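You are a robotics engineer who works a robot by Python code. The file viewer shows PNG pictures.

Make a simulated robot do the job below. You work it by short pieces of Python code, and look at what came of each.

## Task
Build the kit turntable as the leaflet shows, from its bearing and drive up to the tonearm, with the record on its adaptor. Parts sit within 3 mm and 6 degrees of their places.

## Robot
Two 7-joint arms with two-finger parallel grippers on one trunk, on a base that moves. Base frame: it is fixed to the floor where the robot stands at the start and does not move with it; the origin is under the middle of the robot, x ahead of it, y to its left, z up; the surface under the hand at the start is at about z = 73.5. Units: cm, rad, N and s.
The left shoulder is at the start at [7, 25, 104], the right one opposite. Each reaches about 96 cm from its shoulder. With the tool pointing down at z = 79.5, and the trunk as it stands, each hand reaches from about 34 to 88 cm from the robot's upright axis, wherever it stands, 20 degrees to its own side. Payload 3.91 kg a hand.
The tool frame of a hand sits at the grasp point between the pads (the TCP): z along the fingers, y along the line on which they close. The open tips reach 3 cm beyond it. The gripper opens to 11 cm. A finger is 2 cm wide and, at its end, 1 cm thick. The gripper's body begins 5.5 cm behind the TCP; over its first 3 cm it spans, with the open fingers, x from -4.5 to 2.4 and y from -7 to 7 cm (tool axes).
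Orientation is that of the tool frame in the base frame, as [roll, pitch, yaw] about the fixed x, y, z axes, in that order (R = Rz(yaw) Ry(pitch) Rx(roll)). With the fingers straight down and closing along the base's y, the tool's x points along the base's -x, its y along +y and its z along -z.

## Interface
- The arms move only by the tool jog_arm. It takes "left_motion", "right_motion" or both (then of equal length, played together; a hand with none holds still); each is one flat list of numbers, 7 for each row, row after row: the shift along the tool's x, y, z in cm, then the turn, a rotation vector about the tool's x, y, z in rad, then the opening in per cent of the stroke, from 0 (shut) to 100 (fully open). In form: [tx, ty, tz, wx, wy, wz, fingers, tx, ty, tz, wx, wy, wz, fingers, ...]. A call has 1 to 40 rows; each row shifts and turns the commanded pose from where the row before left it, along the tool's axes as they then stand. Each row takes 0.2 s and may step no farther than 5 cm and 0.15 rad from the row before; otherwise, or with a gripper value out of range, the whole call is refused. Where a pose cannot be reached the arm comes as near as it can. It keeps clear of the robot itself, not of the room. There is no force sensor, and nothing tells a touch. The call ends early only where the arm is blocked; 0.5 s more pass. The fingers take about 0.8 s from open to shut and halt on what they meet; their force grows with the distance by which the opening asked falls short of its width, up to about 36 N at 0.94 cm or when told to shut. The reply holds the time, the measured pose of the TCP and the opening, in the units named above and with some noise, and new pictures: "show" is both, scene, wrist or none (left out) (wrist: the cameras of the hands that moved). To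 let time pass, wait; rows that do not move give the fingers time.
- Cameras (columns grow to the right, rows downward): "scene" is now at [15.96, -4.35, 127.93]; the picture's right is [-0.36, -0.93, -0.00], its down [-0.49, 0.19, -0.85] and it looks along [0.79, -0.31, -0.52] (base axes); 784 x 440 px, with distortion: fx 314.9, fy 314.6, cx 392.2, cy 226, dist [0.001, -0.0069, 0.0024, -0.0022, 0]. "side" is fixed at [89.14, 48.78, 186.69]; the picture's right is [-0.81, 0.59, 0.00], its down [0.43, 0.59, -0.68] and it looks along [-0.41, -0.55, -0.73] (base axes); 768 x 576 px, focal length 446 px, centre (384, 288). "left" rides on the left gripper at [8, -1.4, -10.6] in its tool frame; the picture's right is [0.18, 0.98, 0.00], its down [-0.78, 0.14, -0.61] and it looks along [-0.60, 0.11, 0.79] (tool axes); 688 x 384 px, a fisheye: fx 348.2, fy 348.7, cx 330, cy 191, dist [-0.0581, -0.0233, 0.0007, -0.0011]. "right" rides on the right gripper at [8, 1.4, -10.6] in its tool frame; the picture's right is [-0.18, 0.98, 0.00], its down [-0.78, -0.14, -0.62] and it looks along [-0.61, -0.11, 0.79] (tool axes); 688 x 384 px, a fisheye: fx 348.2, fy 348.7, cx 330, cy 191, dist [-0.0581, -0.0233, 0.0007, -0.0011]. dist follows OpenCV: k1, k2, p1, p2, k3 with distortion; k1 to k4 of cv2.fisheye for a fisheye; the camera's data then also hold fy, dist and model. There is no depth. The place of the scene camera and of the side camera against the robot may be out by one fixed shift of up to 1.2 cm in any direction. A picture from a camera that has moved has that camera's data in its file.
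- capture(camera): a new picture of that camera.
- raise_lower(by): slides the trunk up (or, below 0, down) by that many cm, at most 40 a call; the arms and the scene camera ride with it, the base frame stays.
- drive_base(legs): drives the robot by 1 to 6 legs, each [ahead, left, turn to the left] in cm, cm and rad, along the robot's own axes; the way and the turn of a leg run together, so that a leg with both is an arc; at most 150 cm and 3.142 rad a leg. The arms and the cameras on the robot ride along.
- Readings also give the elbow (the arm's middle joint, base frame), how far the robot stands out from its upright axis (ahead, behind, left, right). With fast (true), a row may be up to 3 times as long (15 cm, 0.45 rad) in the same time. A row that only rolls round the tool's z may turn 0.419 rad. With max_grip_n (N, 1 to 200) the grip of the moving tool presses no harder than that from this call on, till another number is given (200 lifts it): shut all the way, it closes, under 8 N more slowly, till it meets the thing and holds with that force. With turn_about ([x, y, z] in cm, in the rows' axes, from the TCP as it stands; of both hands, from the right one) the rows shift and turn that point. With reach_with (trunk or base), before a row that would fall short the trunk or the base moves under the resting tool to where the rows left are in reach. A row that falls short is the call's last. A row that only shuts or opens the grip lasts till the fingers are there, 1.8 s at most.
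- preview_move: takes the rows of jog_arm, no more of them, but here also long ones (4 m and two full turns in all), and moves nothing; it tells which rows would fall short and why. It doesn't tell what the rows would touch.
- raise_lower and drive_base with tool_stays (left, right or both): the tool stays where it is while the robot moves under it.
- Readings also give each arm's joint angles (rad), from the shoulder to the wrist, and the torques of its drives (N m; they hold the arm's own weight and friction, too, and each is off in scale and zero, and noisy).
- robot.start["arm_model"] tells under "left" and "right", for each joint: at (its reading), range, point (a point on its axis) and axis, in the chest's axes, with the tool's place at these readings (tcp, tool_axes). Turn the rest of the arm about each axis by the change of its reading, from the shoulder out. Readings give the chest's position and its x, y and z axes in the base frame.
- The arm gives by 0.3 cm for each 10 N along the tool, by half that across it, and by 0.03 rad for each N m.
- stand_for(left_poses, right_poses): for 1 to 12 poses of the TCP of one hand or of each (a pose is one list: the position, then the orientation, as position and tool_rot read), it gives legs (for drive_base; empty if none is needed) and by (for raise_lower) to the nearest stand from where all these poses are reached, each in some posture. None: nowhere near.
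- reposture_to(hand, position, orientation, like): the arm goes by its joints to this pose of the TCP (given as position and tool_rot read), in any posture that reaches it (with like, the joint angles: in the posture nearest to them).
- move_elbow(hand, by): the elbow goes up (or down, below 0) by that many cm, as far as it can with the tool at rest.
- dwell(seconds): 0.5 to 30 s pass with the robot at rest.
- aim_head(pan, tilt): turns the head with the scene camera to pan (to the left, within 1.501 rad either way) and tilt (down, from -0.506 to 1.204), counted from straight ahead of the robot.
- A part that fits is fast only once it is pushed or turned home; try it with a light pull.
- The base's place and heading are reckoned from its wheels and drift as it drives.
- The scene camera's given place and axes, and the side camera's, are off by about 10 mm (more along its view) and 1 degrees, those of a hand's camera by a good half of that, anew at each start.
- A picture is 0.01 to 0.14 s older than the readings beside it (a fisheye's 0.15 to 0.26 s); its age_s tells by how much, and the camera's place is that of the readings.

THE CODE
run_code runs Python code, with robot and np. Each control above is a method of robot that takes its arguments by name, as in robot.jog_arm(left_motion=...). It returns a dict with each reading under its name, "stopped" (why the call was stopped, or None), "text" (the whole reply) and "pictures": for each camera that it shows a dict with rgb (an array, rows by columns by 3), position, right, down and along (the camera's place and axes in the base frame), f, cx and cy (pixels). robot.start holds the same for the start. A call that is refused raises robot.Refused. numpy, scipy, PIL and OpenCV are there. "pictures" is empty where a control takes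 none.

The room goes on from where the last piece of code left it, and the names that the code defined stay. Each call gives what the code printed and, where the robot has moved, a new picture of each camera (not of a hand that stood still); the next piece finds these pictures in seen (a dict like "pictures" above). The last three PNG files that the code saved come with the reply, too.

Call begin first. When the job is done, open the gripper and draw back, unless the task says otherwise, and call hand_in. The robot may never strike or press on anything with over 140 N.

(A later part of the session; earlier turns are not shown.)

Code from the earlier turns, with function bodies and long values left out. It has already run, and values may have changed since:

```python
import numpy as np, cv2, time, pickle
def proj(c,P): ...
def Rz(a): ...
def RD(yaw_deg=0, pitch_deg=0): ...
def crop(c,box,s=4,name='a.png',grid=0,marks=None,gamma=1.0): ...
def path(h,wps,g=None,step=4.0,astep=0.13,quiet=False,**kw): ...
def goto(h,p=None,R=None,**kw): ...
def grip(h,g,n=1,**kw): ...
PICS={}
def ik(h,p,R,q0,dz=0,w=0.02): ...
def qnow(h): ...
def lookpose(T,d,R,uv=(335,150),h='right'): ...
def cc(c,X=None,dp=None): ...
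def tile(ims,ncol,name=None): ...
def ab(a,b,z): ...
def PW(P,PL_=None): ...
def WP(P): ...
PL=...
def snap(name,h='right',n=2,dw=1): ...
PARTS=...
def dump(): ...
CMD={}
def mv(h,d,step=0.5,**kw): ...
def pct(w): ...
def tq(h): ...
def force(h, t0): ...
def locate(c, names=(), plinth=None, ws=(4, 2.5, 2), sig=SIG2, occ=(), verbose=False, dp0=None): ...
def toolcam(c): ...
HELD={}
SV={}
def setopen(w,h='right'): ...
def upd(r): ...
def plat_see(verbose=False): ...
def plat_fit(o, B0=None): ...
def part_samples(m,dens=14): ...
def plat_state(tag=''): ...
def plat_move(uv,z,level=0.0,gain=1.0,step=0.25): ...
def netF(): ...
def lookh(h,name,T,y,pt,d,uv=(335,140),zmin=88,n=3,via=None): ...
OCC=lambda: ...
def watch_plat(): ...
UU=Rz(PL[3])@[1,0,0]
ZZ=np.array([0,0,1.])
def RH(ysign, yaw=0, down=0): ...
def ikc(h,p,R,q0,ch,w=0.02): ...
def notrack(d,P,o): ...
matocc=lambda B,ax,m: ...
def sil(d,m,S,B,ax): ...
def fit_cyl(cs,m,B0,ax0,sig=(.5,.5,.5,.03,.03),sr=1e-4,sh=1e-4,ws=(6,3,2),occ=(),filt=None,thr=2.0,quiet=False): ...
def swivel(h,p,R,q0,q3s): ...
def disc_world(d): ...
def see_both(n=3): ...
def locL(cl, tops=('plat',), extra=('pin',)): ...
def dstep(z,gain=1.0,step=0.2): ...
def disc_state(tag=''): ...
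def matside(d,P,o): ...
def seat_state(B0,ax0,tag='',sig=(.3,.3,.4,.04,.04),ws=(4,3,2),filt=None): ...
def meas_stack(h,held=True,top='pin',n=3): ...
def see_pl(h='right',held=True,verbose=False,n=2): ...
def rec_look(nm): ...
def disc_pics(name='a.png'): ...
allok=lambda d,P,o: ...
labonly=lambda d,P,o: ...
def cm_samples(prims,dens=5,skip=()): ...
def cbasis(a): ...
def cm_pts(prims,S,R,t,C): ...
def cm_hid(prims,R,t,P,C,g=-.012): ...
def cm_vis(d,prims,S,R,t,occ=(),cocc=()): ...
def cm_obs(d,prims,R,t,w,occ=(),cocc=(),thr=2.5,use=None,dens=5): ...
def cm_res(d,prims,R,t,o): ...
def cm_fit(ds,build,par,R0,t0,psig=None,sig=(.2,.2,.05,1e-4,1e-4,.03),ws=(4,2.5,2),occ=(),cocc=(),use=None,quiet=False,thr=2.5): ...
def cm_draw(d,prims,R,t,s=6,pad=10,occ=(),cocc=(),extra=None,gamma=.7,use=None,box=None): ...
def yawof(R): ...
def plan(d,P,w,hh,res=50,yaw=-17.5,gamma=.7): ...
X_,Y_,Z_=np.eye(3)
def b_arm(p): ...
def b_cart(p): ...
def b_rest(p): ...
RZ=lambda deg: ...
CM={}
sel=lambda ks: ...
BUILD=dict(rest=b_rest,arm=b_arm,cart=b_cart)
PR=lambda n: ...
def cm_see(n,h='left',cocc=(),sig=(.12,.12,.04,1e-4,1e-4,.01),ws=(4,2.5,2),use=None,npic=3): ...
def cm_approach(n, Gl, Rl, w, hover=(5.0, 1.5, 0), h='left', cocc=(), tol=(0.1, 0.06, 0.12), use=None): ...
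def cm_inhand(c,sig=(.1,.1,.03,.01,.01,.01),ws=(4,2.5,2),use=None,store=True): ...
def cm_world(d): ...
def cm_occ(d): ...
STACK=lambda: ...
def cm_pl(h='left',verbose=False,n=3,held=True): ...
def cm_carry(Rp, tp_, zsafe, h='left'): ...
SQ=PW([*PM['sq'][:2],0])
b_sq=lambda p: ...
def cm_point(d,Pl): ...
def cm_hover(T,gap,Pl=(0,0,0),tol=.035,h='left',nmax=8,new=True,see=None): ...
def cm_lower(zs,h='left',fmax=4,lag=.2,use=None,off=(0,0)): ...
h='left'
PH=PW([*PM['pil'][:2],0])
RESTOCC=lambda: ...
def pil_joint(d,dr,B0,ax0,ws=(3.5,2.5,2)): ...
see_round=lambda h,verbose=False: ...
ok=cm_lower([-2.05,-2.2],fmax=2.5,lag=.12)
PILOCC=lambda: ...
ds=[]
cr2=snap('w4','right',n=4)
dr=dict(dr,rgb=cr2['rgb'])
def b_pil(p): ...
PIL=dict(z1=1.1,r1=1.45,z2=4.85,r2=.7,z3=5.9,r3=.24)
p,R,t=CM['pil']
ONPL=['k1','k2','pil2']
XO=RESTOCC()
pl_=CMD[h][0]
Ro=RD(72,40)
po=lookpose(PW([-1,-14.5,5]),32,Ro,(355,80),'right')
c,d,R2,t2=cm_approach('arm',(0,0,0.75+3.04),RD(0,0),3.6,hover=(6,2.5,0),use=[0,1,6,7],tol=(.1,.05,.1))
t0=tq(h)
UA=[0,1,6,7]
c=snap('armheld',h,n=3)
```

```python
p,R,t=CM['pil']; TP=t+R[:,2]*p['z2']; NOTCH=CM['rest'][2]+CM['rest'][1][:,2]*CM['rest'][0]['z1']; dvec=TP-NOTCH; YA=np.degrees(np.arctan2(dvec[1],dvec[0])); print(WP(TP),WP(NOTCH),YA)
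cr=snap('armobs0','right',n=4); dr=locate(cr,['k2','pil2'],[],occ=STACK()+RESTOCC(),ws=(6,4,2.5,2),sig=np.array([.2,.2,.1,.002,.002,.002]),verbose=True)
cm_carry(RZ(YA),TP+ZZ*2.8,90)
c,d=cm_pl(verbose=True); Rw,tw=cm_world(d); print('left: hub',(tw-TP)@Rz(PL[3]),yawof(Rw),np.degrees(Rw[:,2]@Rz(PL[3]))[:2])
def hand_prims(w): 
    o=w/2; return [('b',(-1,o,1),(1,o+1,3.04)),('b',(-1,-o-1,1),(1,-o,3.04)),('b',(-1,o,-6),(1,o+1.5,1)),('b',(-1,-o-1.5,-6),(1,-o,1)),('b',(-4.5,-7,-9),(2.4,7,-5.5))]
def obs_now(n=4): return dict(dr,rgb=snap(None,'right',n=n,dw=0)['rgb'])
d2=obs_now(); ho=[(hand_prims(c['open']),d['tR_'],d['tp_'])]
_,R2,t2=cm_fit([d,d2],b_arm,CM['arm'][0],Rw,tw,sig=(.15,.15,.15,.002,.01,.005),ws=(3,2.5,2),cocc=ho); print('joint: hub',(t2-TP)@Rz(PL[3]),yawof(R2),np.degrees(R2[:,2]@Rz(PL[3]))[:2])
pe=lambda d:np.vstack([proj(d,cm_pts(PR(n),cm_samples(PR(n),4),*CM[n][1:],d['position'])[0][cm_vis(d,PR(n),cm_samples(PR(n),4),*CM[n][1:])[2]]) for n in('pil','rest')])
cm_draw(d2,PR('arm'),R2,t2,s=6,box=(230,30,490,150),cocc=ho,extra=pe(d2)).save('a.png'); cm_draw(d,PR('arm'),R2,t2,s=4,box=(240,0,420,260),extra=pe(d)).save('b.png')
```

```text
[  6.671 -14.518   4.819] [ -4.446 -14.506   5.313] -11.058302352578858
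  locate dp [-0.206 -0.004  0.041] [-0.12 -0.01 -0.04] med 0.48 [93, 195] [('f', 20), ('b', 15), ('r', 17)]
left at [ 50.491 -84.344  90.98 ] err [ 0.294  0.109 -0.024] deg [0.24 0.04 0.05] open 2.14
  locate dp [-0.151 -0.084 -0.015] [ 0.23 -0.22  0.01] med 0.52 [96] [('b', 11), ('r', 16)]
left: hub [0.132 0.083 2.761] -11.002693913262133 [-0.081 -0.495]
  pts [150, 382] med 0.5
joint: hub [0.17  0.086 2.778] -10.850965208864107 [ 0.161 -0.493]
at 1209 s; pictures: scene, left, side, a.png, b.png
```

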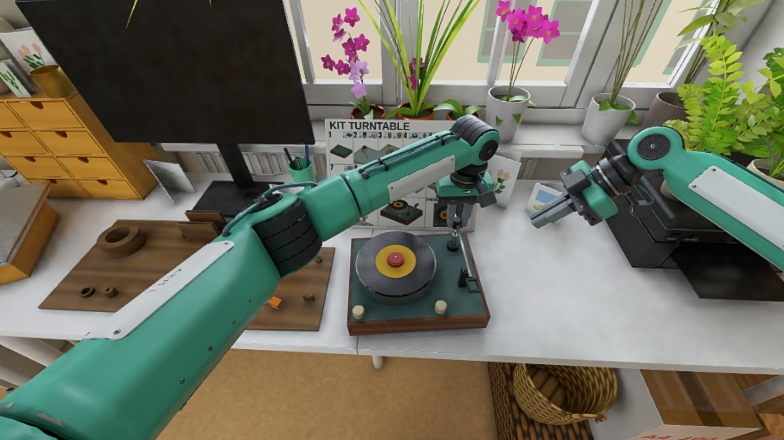

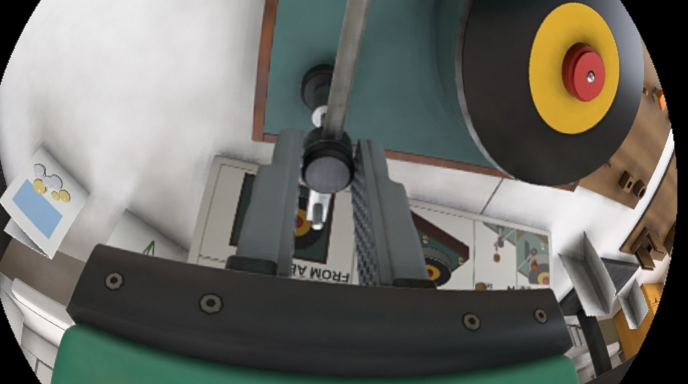

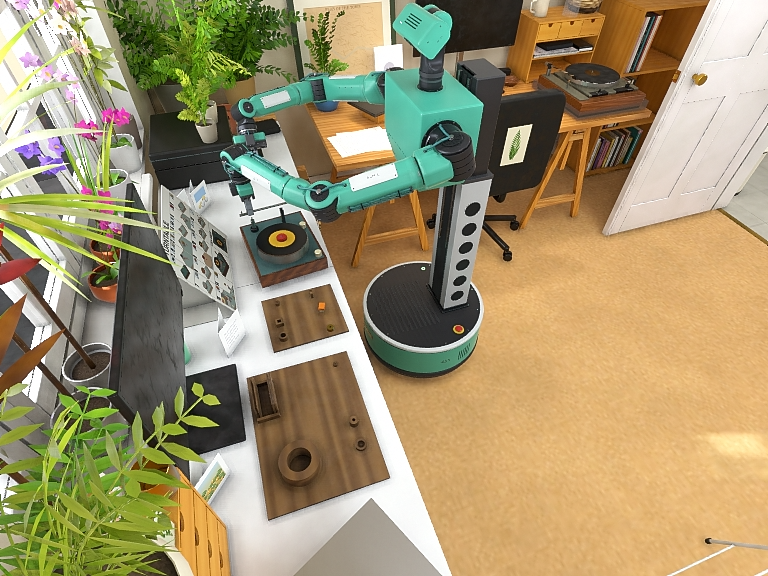

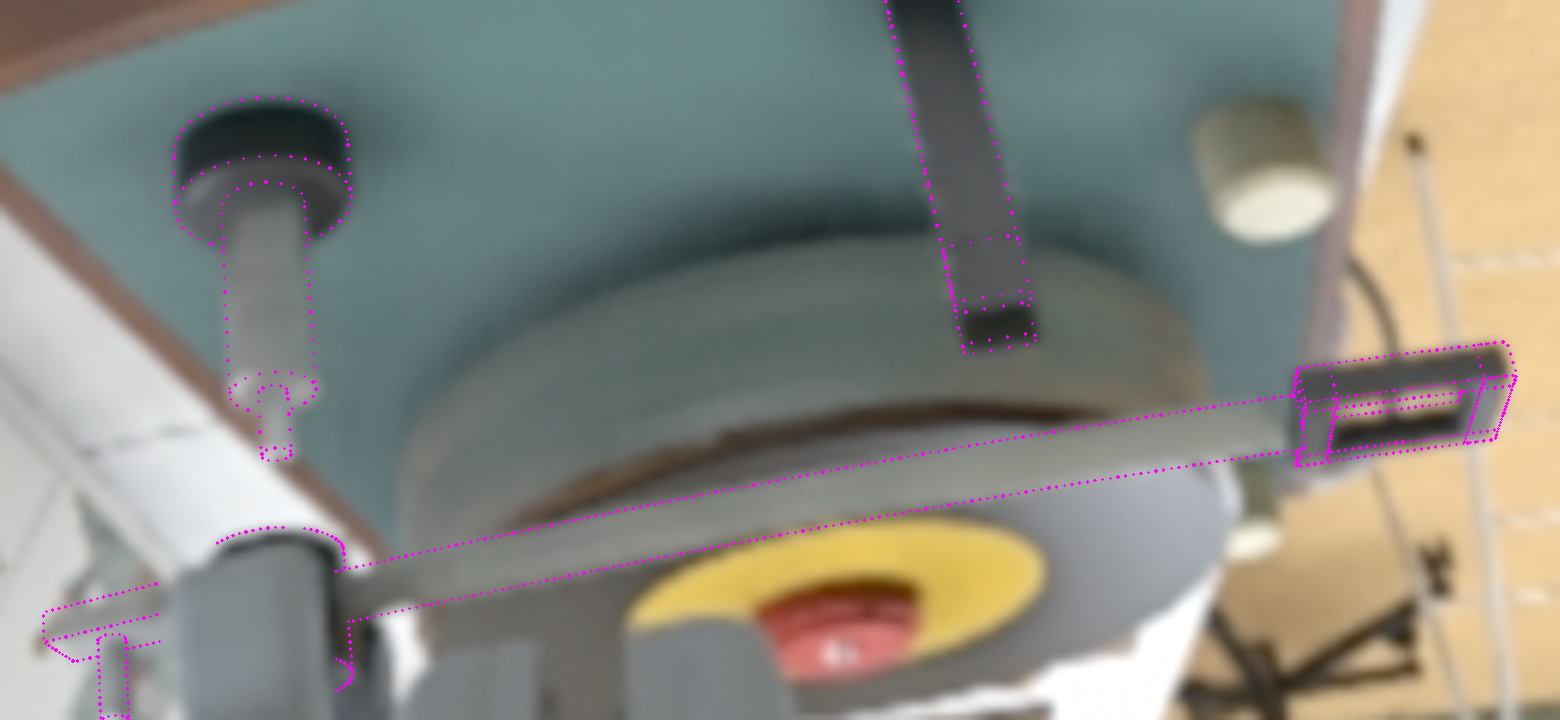

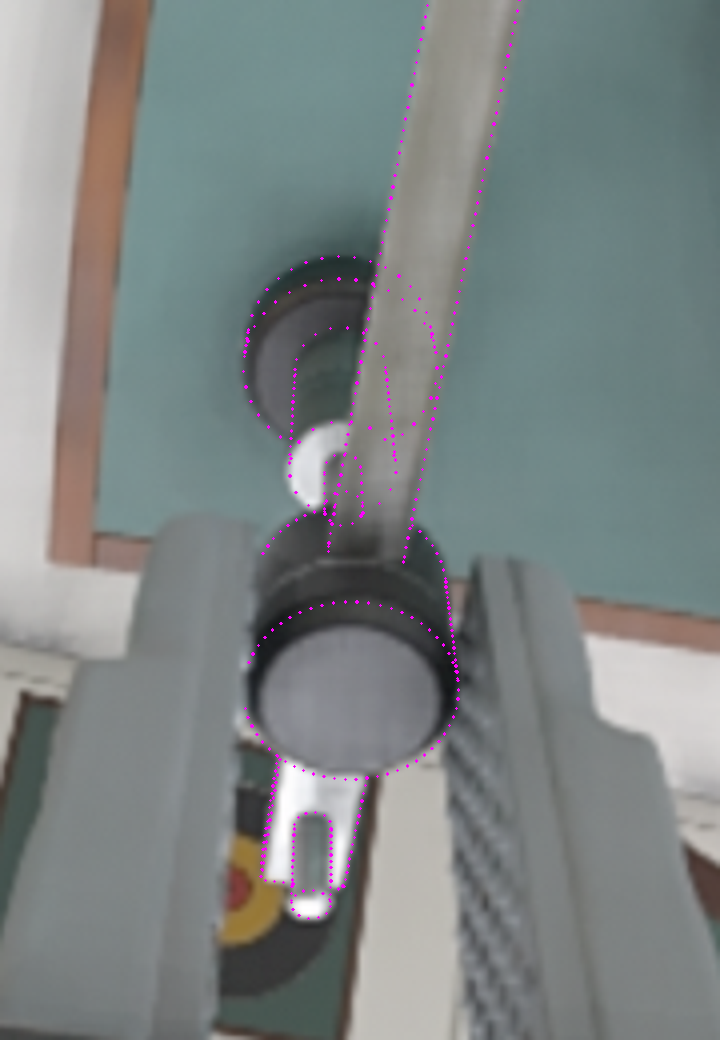

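```python
HELD.update(R=d['tR_'].T@R2,t=d['tR_'].T@(t2-d['tp_']))
def see_joint(h,verbose=False,use=None):
    c,d=cm_pl(h,verbose=verbose); Rw,tw=cm_world(d); d2=obs_now(3); ho=[(hand_prims(c['open']),d['tR_'],d['tp_'])]
    _,R2,t2=cm_fit([d,d2],BUILD[HELD['n']],CM[HELD['n']][0],Rw,tw,sig=(.08,.05,.08,1e-4,.003,.002),ws=(2.5,2),cocc=ho,quiet=True,use=use)
    SV.update(d2=d2,R2=R2,t2=t2,ho=ho,dl=d); d=dict(d); d['tp_']=d['tp_']+(t2-tw); return c,d
c,d=cm_hover(TP,1.45,tol=.045,see=see_joint)
print('tube over the notch, v',((SV['t2']-SV['R2'][:,0]*11.12)-NOTCH)@Rz(PL[3]))
e=cm_point(d,(0,0,0))-TP
if np.hypot(*e[:2])<0.06:
    ok=cm_lower([1.0,0.65,0.3,0.08],fmax=3); print(ok)
cm_draw(SV['d2'],PR('arm'),SV['R2'],SV['t2'],s=6,box=(230,30,490,150),cocc=SV['ho']).save('a.png')
```

```text
locate dp [-0.145 -0.078 -0.046] [ 0.18 -0.24 -0.02] med 0.52 [97] [('b', 11), ('r', 16)]
  off u,v,z [0.174 0.078 2.77 ] yaw -10.87 tilt [ 0.13 -0.44]
  off u,v,z [-0.069 -0.062  2.064] yaw -10.79 tilt [ 0.41 -0.77]
  off u,v,z [-0.009  0.035  1.438] yaw -10.89 tilt [ 0.27 -0.37]
tube over the notch, v [-0.013  0.009  0.969]
  aim 1.00 off u,v,z [-0.04   0.091  1.018] F [-0.2  0.1  0.5]
  aim 0.65 off u,v,z [-0.001  0.008  0.687] F [-0.   0.2 -0.1]
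  aim 0.30 off u,v,z [-0.02   0.017  0.268] F [-0.1 -0.2  0.6]
  aim 0.08 off u,v,z [ 0.011 -0.021  0.076] F [-0.1 -0.   0.6]
True
at 1217 s; pictures: scene, left, side, a.png
```

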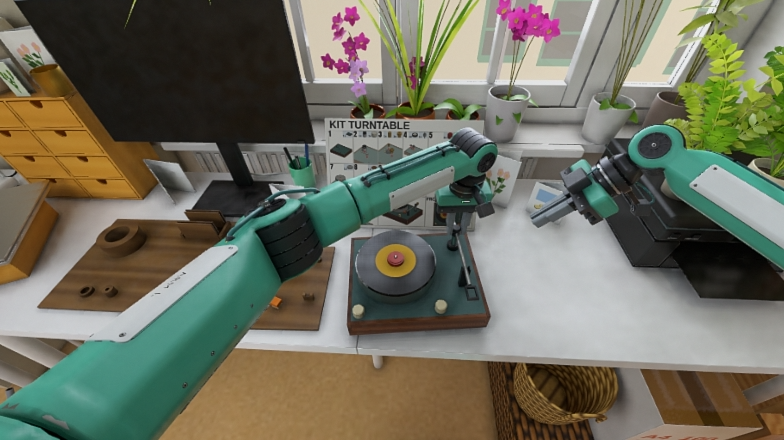

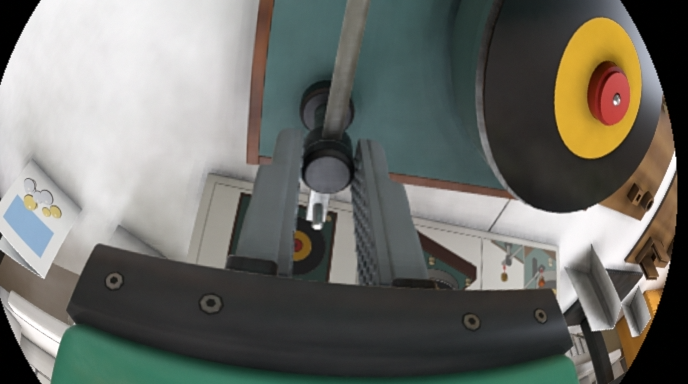

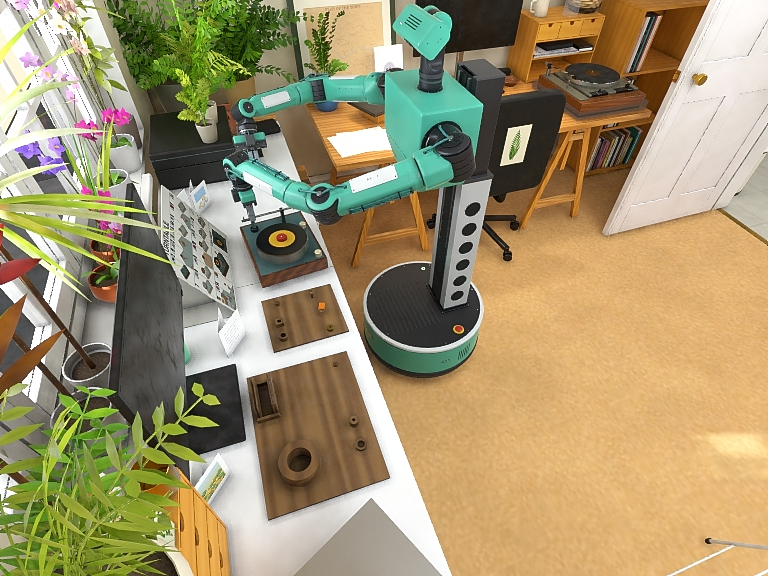

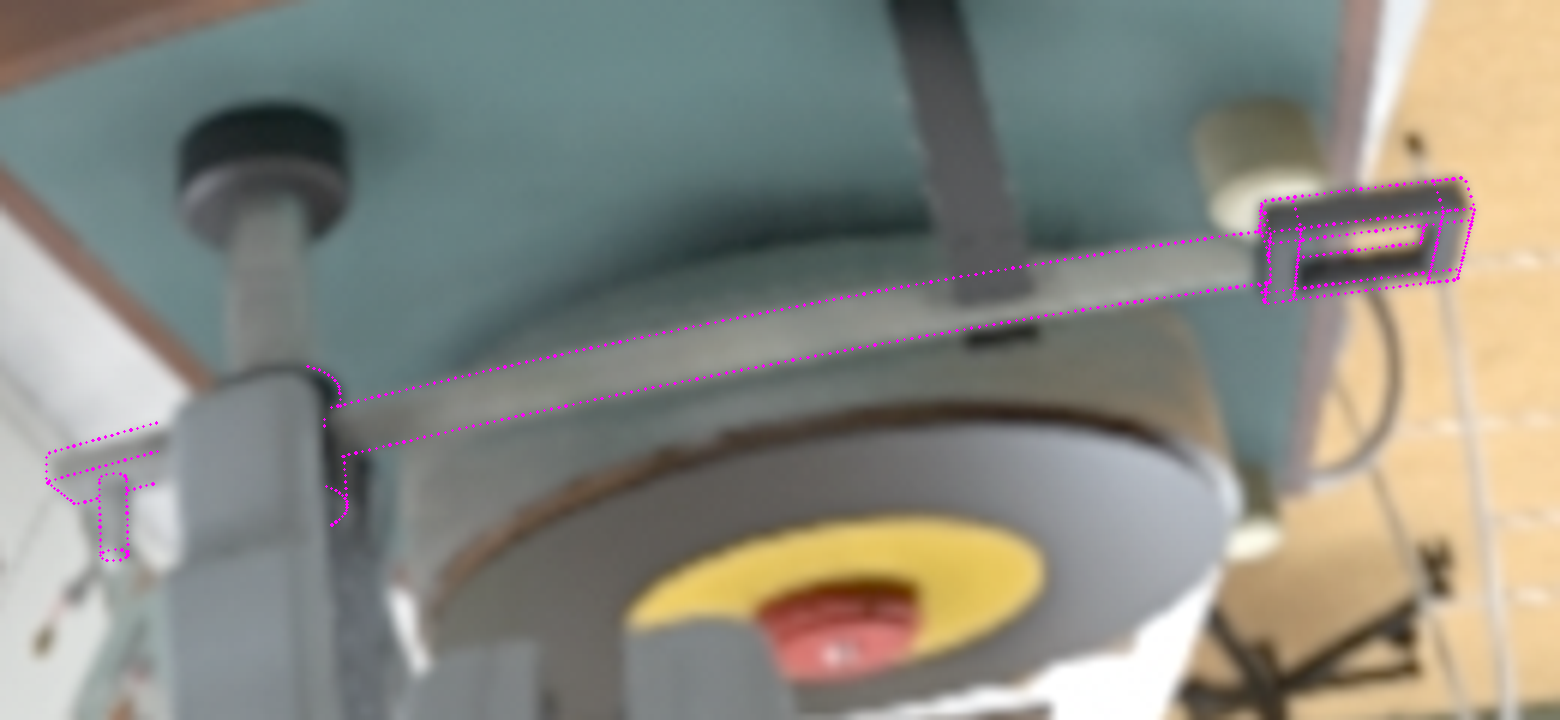

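```python
ok=cm_lower([-0.1],fmax=2,lag=.1); print(ok)
if ok: print(cm_lower([-0.22],fmax=2,lag=.1))
grip(h,pct(3.6),max_grip_n=200); upd(robot.dwell(seconds=.5)); mv(h,(0,0,5),0.5)
d2=obs_now(); setopen(9,h)
Ra,ta=RZ(YA),TP.copy()
ARMOCC=lambda:[(TP+UU*-18.6+ZZ*.9,UU+1e-3,0,3.5,1.45),(TP+UU*-15.3+ZZ*.9,UU+1e-3,0,15,.55),(TP,(0,0,1),-.1,2.2,1.25),(TP+ZZ*1.0,UU+1e-3,0,4,1.1)]
XO=RESTOCC()+ARMOCC(); ds=[]
for nm,T_,y,pt,dd in [('x1',PW([7.5,-14.5,6]),-101,0,20),('x2',PW([-9,-14.5,6]),-101,0,20),('x3',PW([-9,-14.5,6]),-11,0,20),('x4',PW([-3,-14.5,6]),-101,15,24)]:
    c=lookh('left',nm,T_,y,pt,dd,uv=(325,115),zmin=PL[2]+9)
    if c is not None: ds.append(locate(c,ONPL,[],occ=STACK()+XO,ws=(4,2.5,2),sig=np.array([.12,.12,.08,.0015,.0015,.002]),verbose=True))
p,R,t=cm_fit(ds+[d2],b_arm,CM['arm'][0],Ra,ta,{k:.02 for k in ('xi0','xi1','wi','xo0','xo1','wo','px','ph','hz1','hz0')},sig=(.08,.08,.08,.02,.01,.01),ws=(3,2.5,2)); CM['arm']=[p,R,t]
print('arm',(t-TP)@Rz(PL[3]),yawof(R),np.degrees(R[:,2]@Rz(PL[3]))[:2],{k:round(float(v),3) for k,v in p.items()})
tile([cm_draw(ds[0],PR('arm'),R,t,s=6,use=[0,6,7]),cm_draw(ds[1],PR('arm'),R,t,s=6,use=[2,3,4,5]),cm_draw(ds[2],PR('arm'),R,t,s=6,use=[2,3,4,5])],3,'a.png'); cm_draw(d2,PR('arm'),R,t,s=6,box=(230,30,490,150)).save('b.png')
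```

```text
aim -0.10 off u,v,z [-0.042 -0.041  0.004] F [-0.8  0.3 -2.4]
  held up
False
left opening 3.62 at [ 50.189 -84.424  88.04 ]
left opening 9.0 at [ 50.134 -84.563  93.18 ]
x1 [ 74.4 -64.8  93.1] [ 1.367 -0.084 -1.36   0.927  1.267 -1.628 -0.482]
  locate dp [ 0.006 -0.01  -0.001] [ 0.11  0.05 -0.17] med 0.32 [53, 104] [('f', 9), ('b', 11), ('r', 17)]
x2 [ 58.1 -66.5  93. ] [ 1.281  0.037 -1.396  1.538  1.265 -1.719 -0.007]
  locate dp [-0.114 -0.036  0.028] [ 0.   -0.05 -0.03] med 0.32 [30, 127] [('f', 8), ('b', 11), ('r', 7)]
x3 [ 57.2 -67.3  93.4] [ 1.244  0.023 -1.358  1.552  1.23  -1.754  1.571]
  locate dp [ 0.039  0.137 -0.148] [0.09 0.   0.01] med 0.31 [93, 92, 95] [('f', 39), ('r', 40)]
x4 [ 63.1 -61.4  95.7] [ 1.316  0.258 -1.361  1.618  1.358 -1.457 -0.145]
  locate dp [-0.003 -0.003  0.153] [-0.02 -0.03  0.02] med 0.28 [40, 135] [('f', 9), ('b', 15), ('r', 27)]
  pts [444, 427, 303, 401, 431] med 0.37
arm [-0.022 -0.043  0.025] -11.102416620371878 [0.029 0.566] {'hh': 2.015, 'hr': 1.068, 'tz': 0.911, 'tr': 0.39, 'xo0': -18.406, 'xo1': -15.24, 'xi0': -17.91, 'xi1': -15.741, 'wo': 1.135, 'wi': 0.756, 'hz0': 0.638, 'hz1': 1.103, 'bw': 0.513, 'bz0': 0.228, 'bz1': 0.736, 'bx': 3.77, 'px': 2.811, 'ph': 1.364, 'pr': 0.219}
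at 1236 s; pictures: scene, left, side, b.png
```

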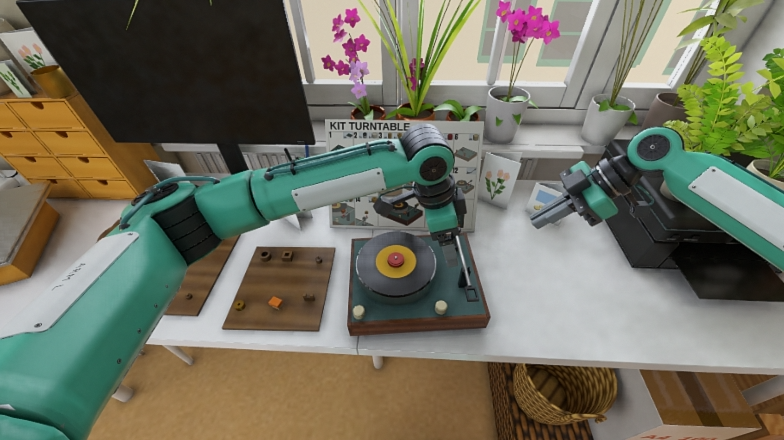

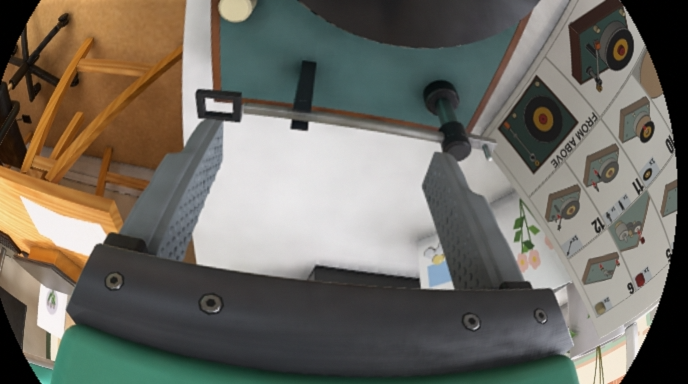

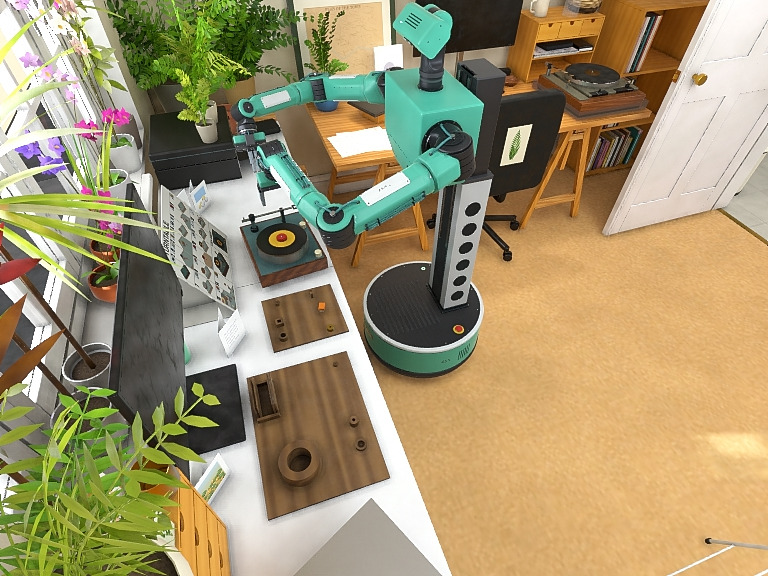

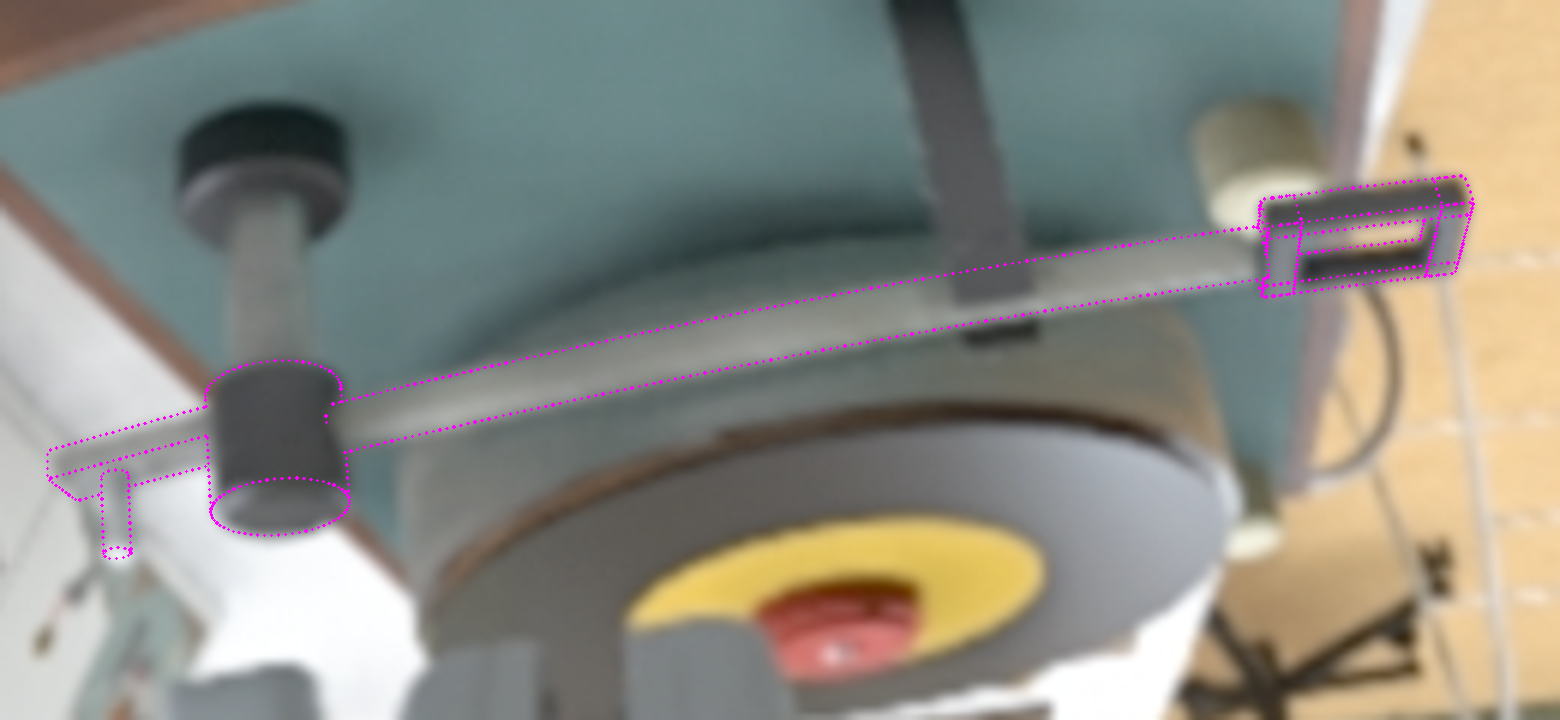

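```python
dump()
def b_cart2(p): return [('b',(-p['l0']+p['ox'],-p['w0']+p['oy'],0),(p['l0']+p['ox'],p['w0']+p['oy'],p['h0'])),('b',(-p['l1'],-p['w1'],p['h0']),(p['l1'],p['w1'],p['h1']))]
dsc=[cc(PICS[k]) for k in ['s0','s3','q1','q2','q4','q5','q6']]
pc=dict(CM['cart'][0],ox=0,oy=0); p,R,t=cm_fit(dsc,b_cart2,pc,*CM['cart'][1:],{k:.08 for k in pc},sig=(.1,.1,.01,1e-4,1e-4,.03),ws=(3,2)); print({k:round(float(v),3) for k,v in p.items()},yawof(R))
R,t=CM['arm'][1:]
HS=t+R@np.array([-16.825,0,CM['arm'][0]['hz1']])
tile([plan(d,HS,5,4,res=110,yaw=-11,gamma=.6) for d in (ds[1],ds[2],ds[3])],3,'a.png')
c_=PICS['leafB2']; tile([crop(c_,(350,85,475,240),6,None).rotate(180),crop(PICS['leafB1'],(290,115,370,175),10,None).rotate(180)],2,'b.png');
```

```text
pts [56, 101, 81, 88, 78, 96, 97] med 0.3
{'l0': 0.954, 'w0': 0.726, 'h0': 1.204, 'l1': 1.266, 'w1': 0.925, 'h1': 2.095, 'ox': 0.009, 'oy': -0.011} 51.2645360664748
at 1236 s; pictures: a.png, b.png
```

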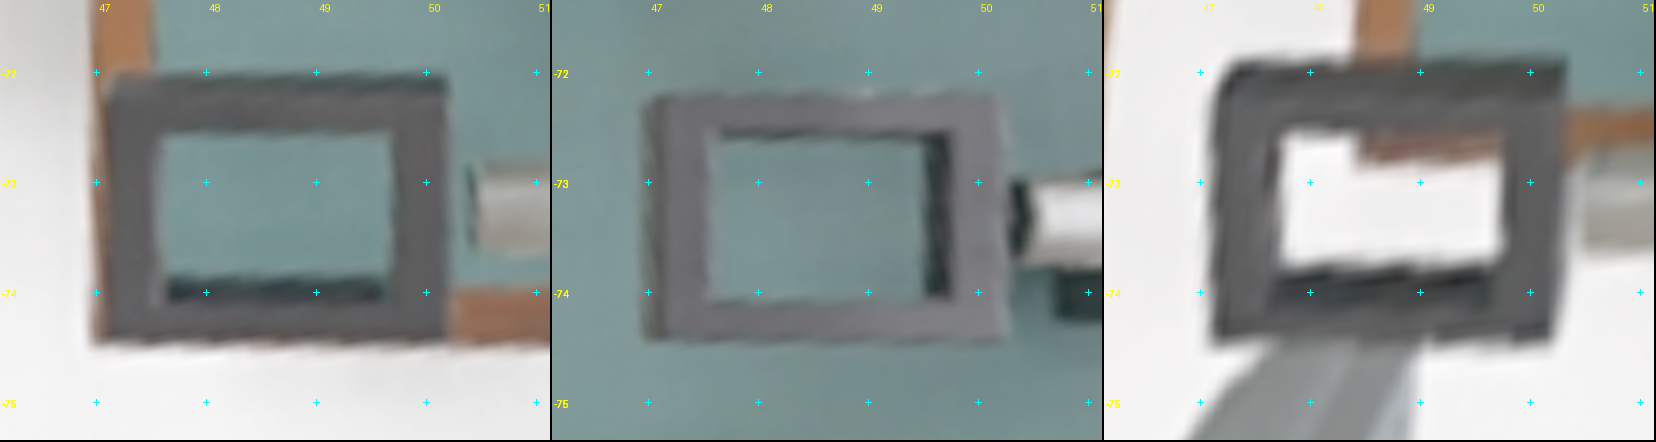

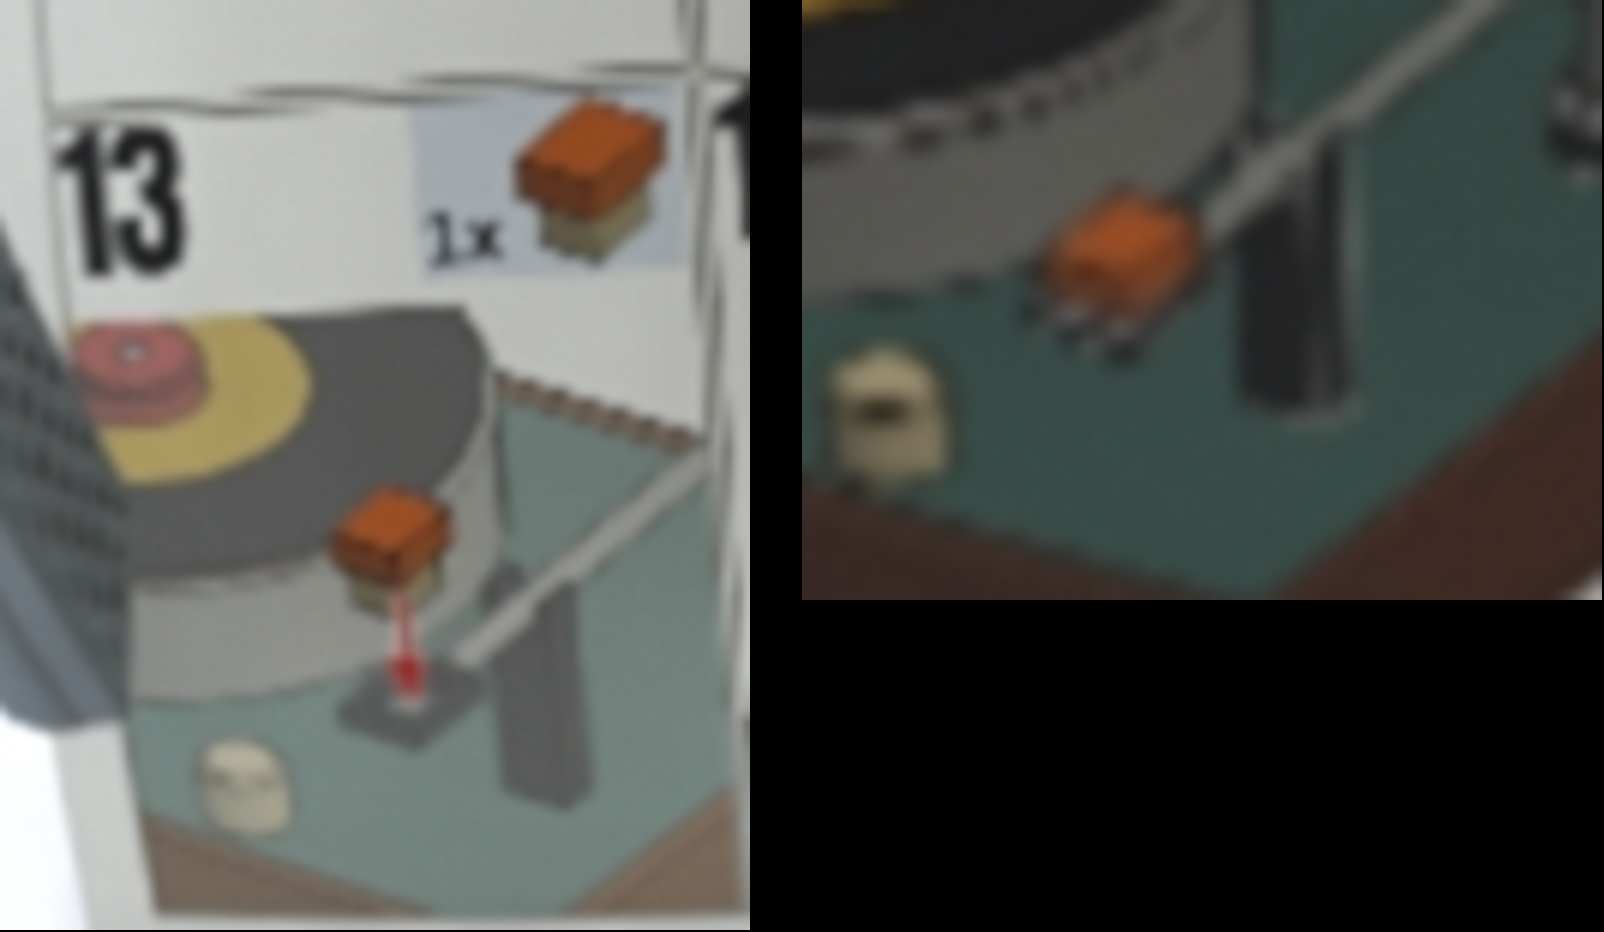

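```python
pl_=CMD[h][0]; path(h,[((pl_[0],pl_[1],98),RD(-80,0)),(ab(58,-28,98),RD(-20,0)),(ab(58,-24,92),RD(51,0))],step=2.5,astep=.12,quiet=True); print(qnow(h))
c,d,R2,t2=cm_approach('cart',(0,0,1.4+3.04),RD(0,0),3.2,hover=(5,2,0),tol=(.1,.06,.08))
ims=[cm_draw(d,PR('cart'),R2,t2,s=6,box=(270,90,390,220))]
setopen(2.4,h); t0=tq(h); grip(h,0,max_grip_n=10); c=snap(None,h,dw=2); print(c['open'],force(h,t0).round(1)); cm_inhand(c,sig=(.08,.08,.02,.003,.003,.01))
mv(h,(0,0,4),0.5); c=snap('cartheld',h,n=4); cm_inhand(c,sig=(.05,.05,.02,.003,.003,.01),ws=(2.5,2))
ims.append(cm_draw(toolcam(c),PR('cart'),HELD['R'],HELD['t'],s=6,box=(270,90,390,220))); tile(ims,2,'a.png');
```

```text
[ 1.154  1.04  -1.269  1.979  1.353 -1.597  2.098]
left opening 3.19 at [ 47.953 -40.265  92.09 ]
  z 5 to go (tool) [-0.173 -0.019  5.007] rot [-0.26 -0.05  0.7 ]
  z 2 to go (tool) [-0.064  0.023  2.113] rot [-0.27  0.03  0.7 ]
  z 0 to go (tool) [ 0.096 -0.005 -0.126] rot [-0.19  0.04  0.57]
  z 0 to go (tool) [-0.021 -0.041  0.107] rot [-0.18 -0.04  0.27]
  z 0 to go (tool) [ 0.008  0.052 -0.002] rot [-0.23 -0.01  0.85]
left opening 2.4 at [ 48.333 -40.276  78.61 ]
left opening 1.85 at [ 48.332 -40.316  78.58 ]
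1.85 [ 0.2 -0.2 -0.1]
  in hand t [ 0.059 -0.002  4.436] moved [ 0.037 -0.042 -0.002] turned [-0.01 -0.03 -0.22]
  in hand t [ 0.057 -0.     4.44 ] moved [-0.002  0.002  0.004] turned [-0.02  0.05  0.07]
at 1258 s; pictures: scene, left, side, a.png
```

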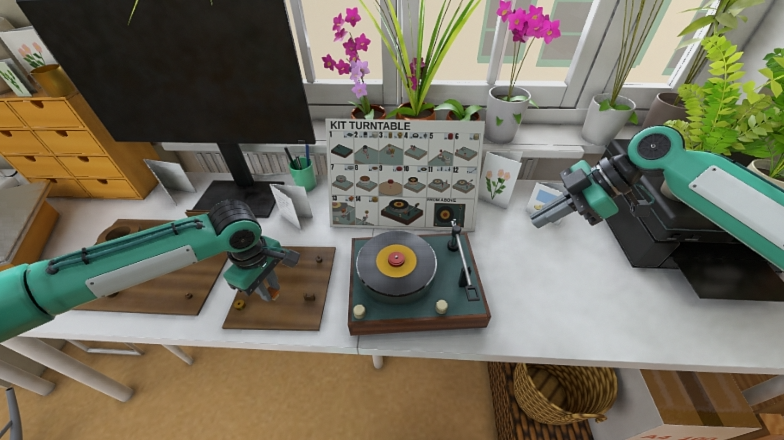

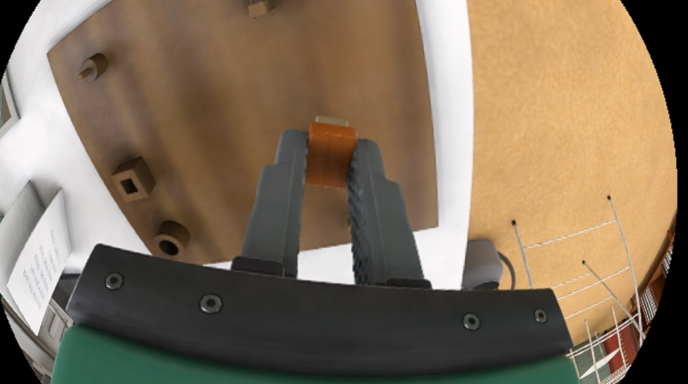

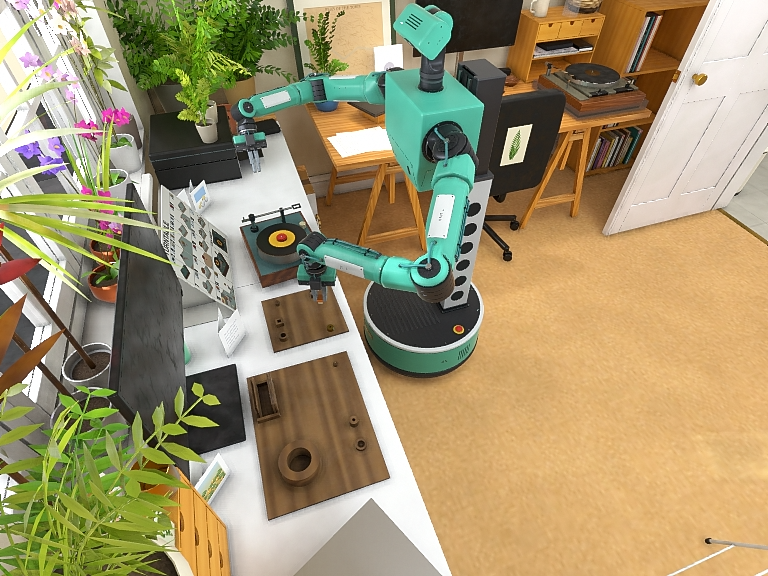

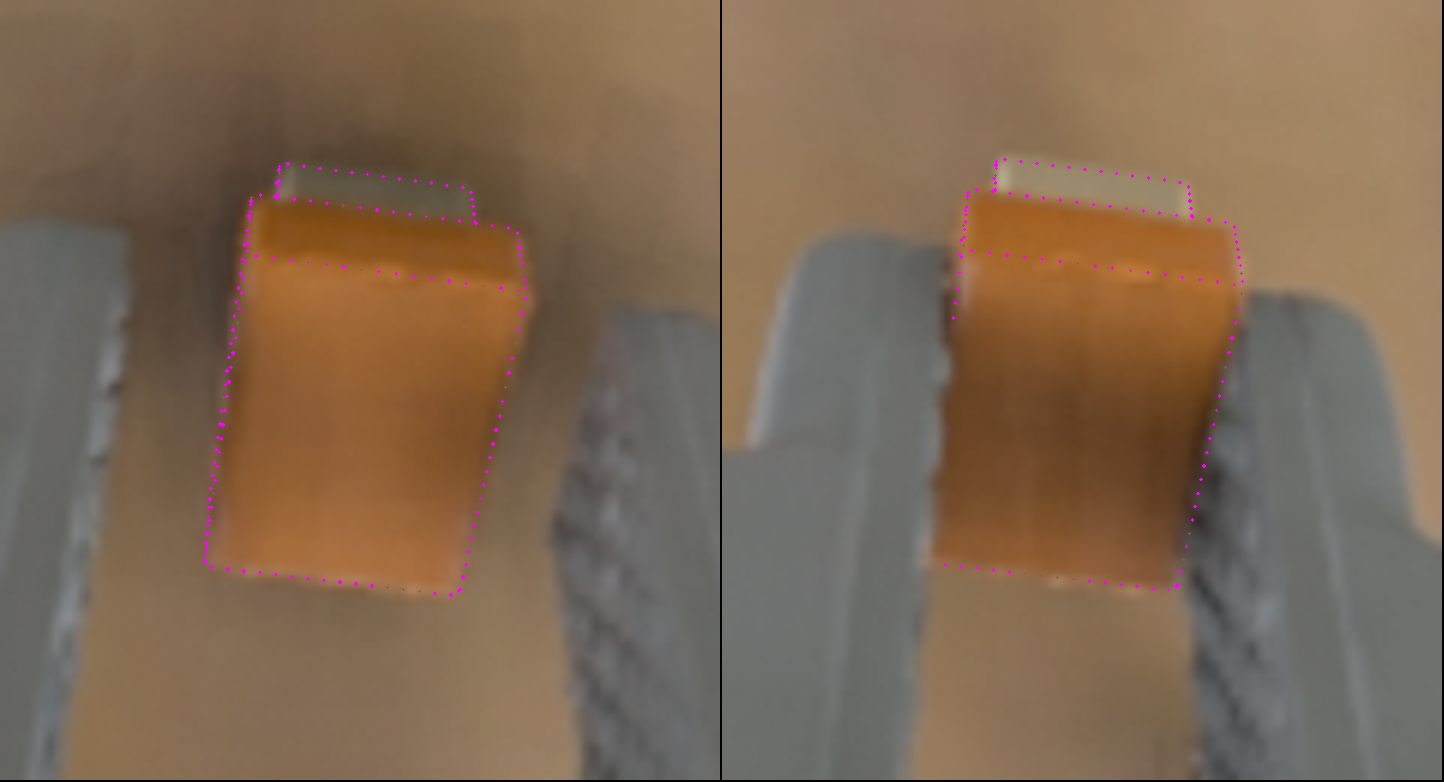

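```python
Ro=RD(79,46); po=lookpose(PW([-10,-14.5,6.2]),30,Ro,(355,85),'right'); print('observer',WP(po),ik('right',po,Ro,qnow('right')))
goto('right',po,Ro,step=2.5,astep=.1)
cr=snap('cartobs0','right',n=4); dr=locate(cr,['k1','k2','pil2'],[],occ=STACK()+XO,ws=(6,4,2.5,2),sig=np.array([.2,.2,.1,.002,.002,.002]),verbose=True)
RA,TA=CM['arm'][1:]; FR=[2,3,4,5]
cm_carry(RZ(yawof(RA)),HS+ZZ*1.2,90)
def see_cart(h,verbose=False):
    c,d=cm_pl(h,verbose=verbose); Rw,tw=cm_world(d); d2=obs_now(3); ho=[(hand_prims(c['open']),d['tR_'],d['tp_'])]
    _,Rf,tf=cm_fit([d,d2],b_arm,CM['arm'][0],RA,TA,sig=(.1,.1,.1,1e-4,1e-4,1e-4),ws=(2.5,2),cocc=ho+[(PR('cart'),Rw,tw)],quiet=not verbose,use=FR)
    _,R2,t2=cm_fit([d,d2],b_cart,CM['cart'][0],Rw,tw,sig=(.08,.06,.08,1e-4,1e-4,1e-4),ws=(2.5,2),cocc=ho+[(PR('arm'),Rf,tf)],quiet=not verbose)
    print('      frame moved',((tf-TA)@Rz(PL[3])).round(2),'cart vs left only',((t2-tw)@Rz(PL[3])).round(2))
    SV.update(d2=d2,R2=R2,t2=t2,Rf=Rf,tf=tf,ho=ho,dl=d); d=dict(d); d['tp_']=d['tp_']+(t2-tw)-(tf-TA); return c,d
def cart_pics(name='a.png'):
    out=[]
    for d,s in ((SV['dl'],8),(SV['d2'],13)):
        S=cm_samples(PR('arm'),7); P,T_,v=cm_vis(d,PR('arm'),S,SV['Rf'],SV['tf'],cocc=SV['ho']+[(PR('cart'),SV['R2'],SV['t2'])]); v&=np.isin(S[:,0],FR); u=proj(d,HS+ZZ*.5)[0]; r=420//s
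        out.append(cm_draw(d,PR('cart'),SV['R2'],SV['t2'],s=s,cocc=SV['ho'],extra=proj(d,P[v]),box=(u[0]-r,u[1]-r,u[0]+r,u[1]+r)))
    tile(out,2,name)
c,d=see_cart(h,True); print('off',(cm_point(d,(0,0,0))-HS)@Rz(PL[3])); cart_pics()
```

```text
observer [ -8.332 -28.889  16.417] (array([ 0.998,  1.098, -1.073,  1.769,  2.057, -1.243, -1.197]), np.float64(6.483740961126539e-06))
right at [ 32.725 -95.694  95.81 ] err [-0.077  0.03  -0.254] deg [0.02 0.06 0.13] open 0.44
  locate dp [ 0.058 -0.073  0.13 ] [0.03 0.14 0.18] med 0.6 [65, 54, 140] [('f', 15)]
left at [ 33.93  -81.214  91.28 ] err [0.157 0.07  0.038] deg [-0.16 -0.01  0.05] open 1.85
  locate dp [-0.042  0.072 -0.094] [-0.07  0.04 -0.12] med 0.32 [93, 92, 24] [('f', 39), ('r', 11)]
  pts [93, 156] med 0.25
  pts [51, 55] med 0.42
      frame moved [ 0.03  0.04 -0.  ] cart vs left only [-0.06 -0.    0.12]
off [-0.011  0.105  1.263]
at 1267 s; pictures: scene, right, left, side, a.png
```

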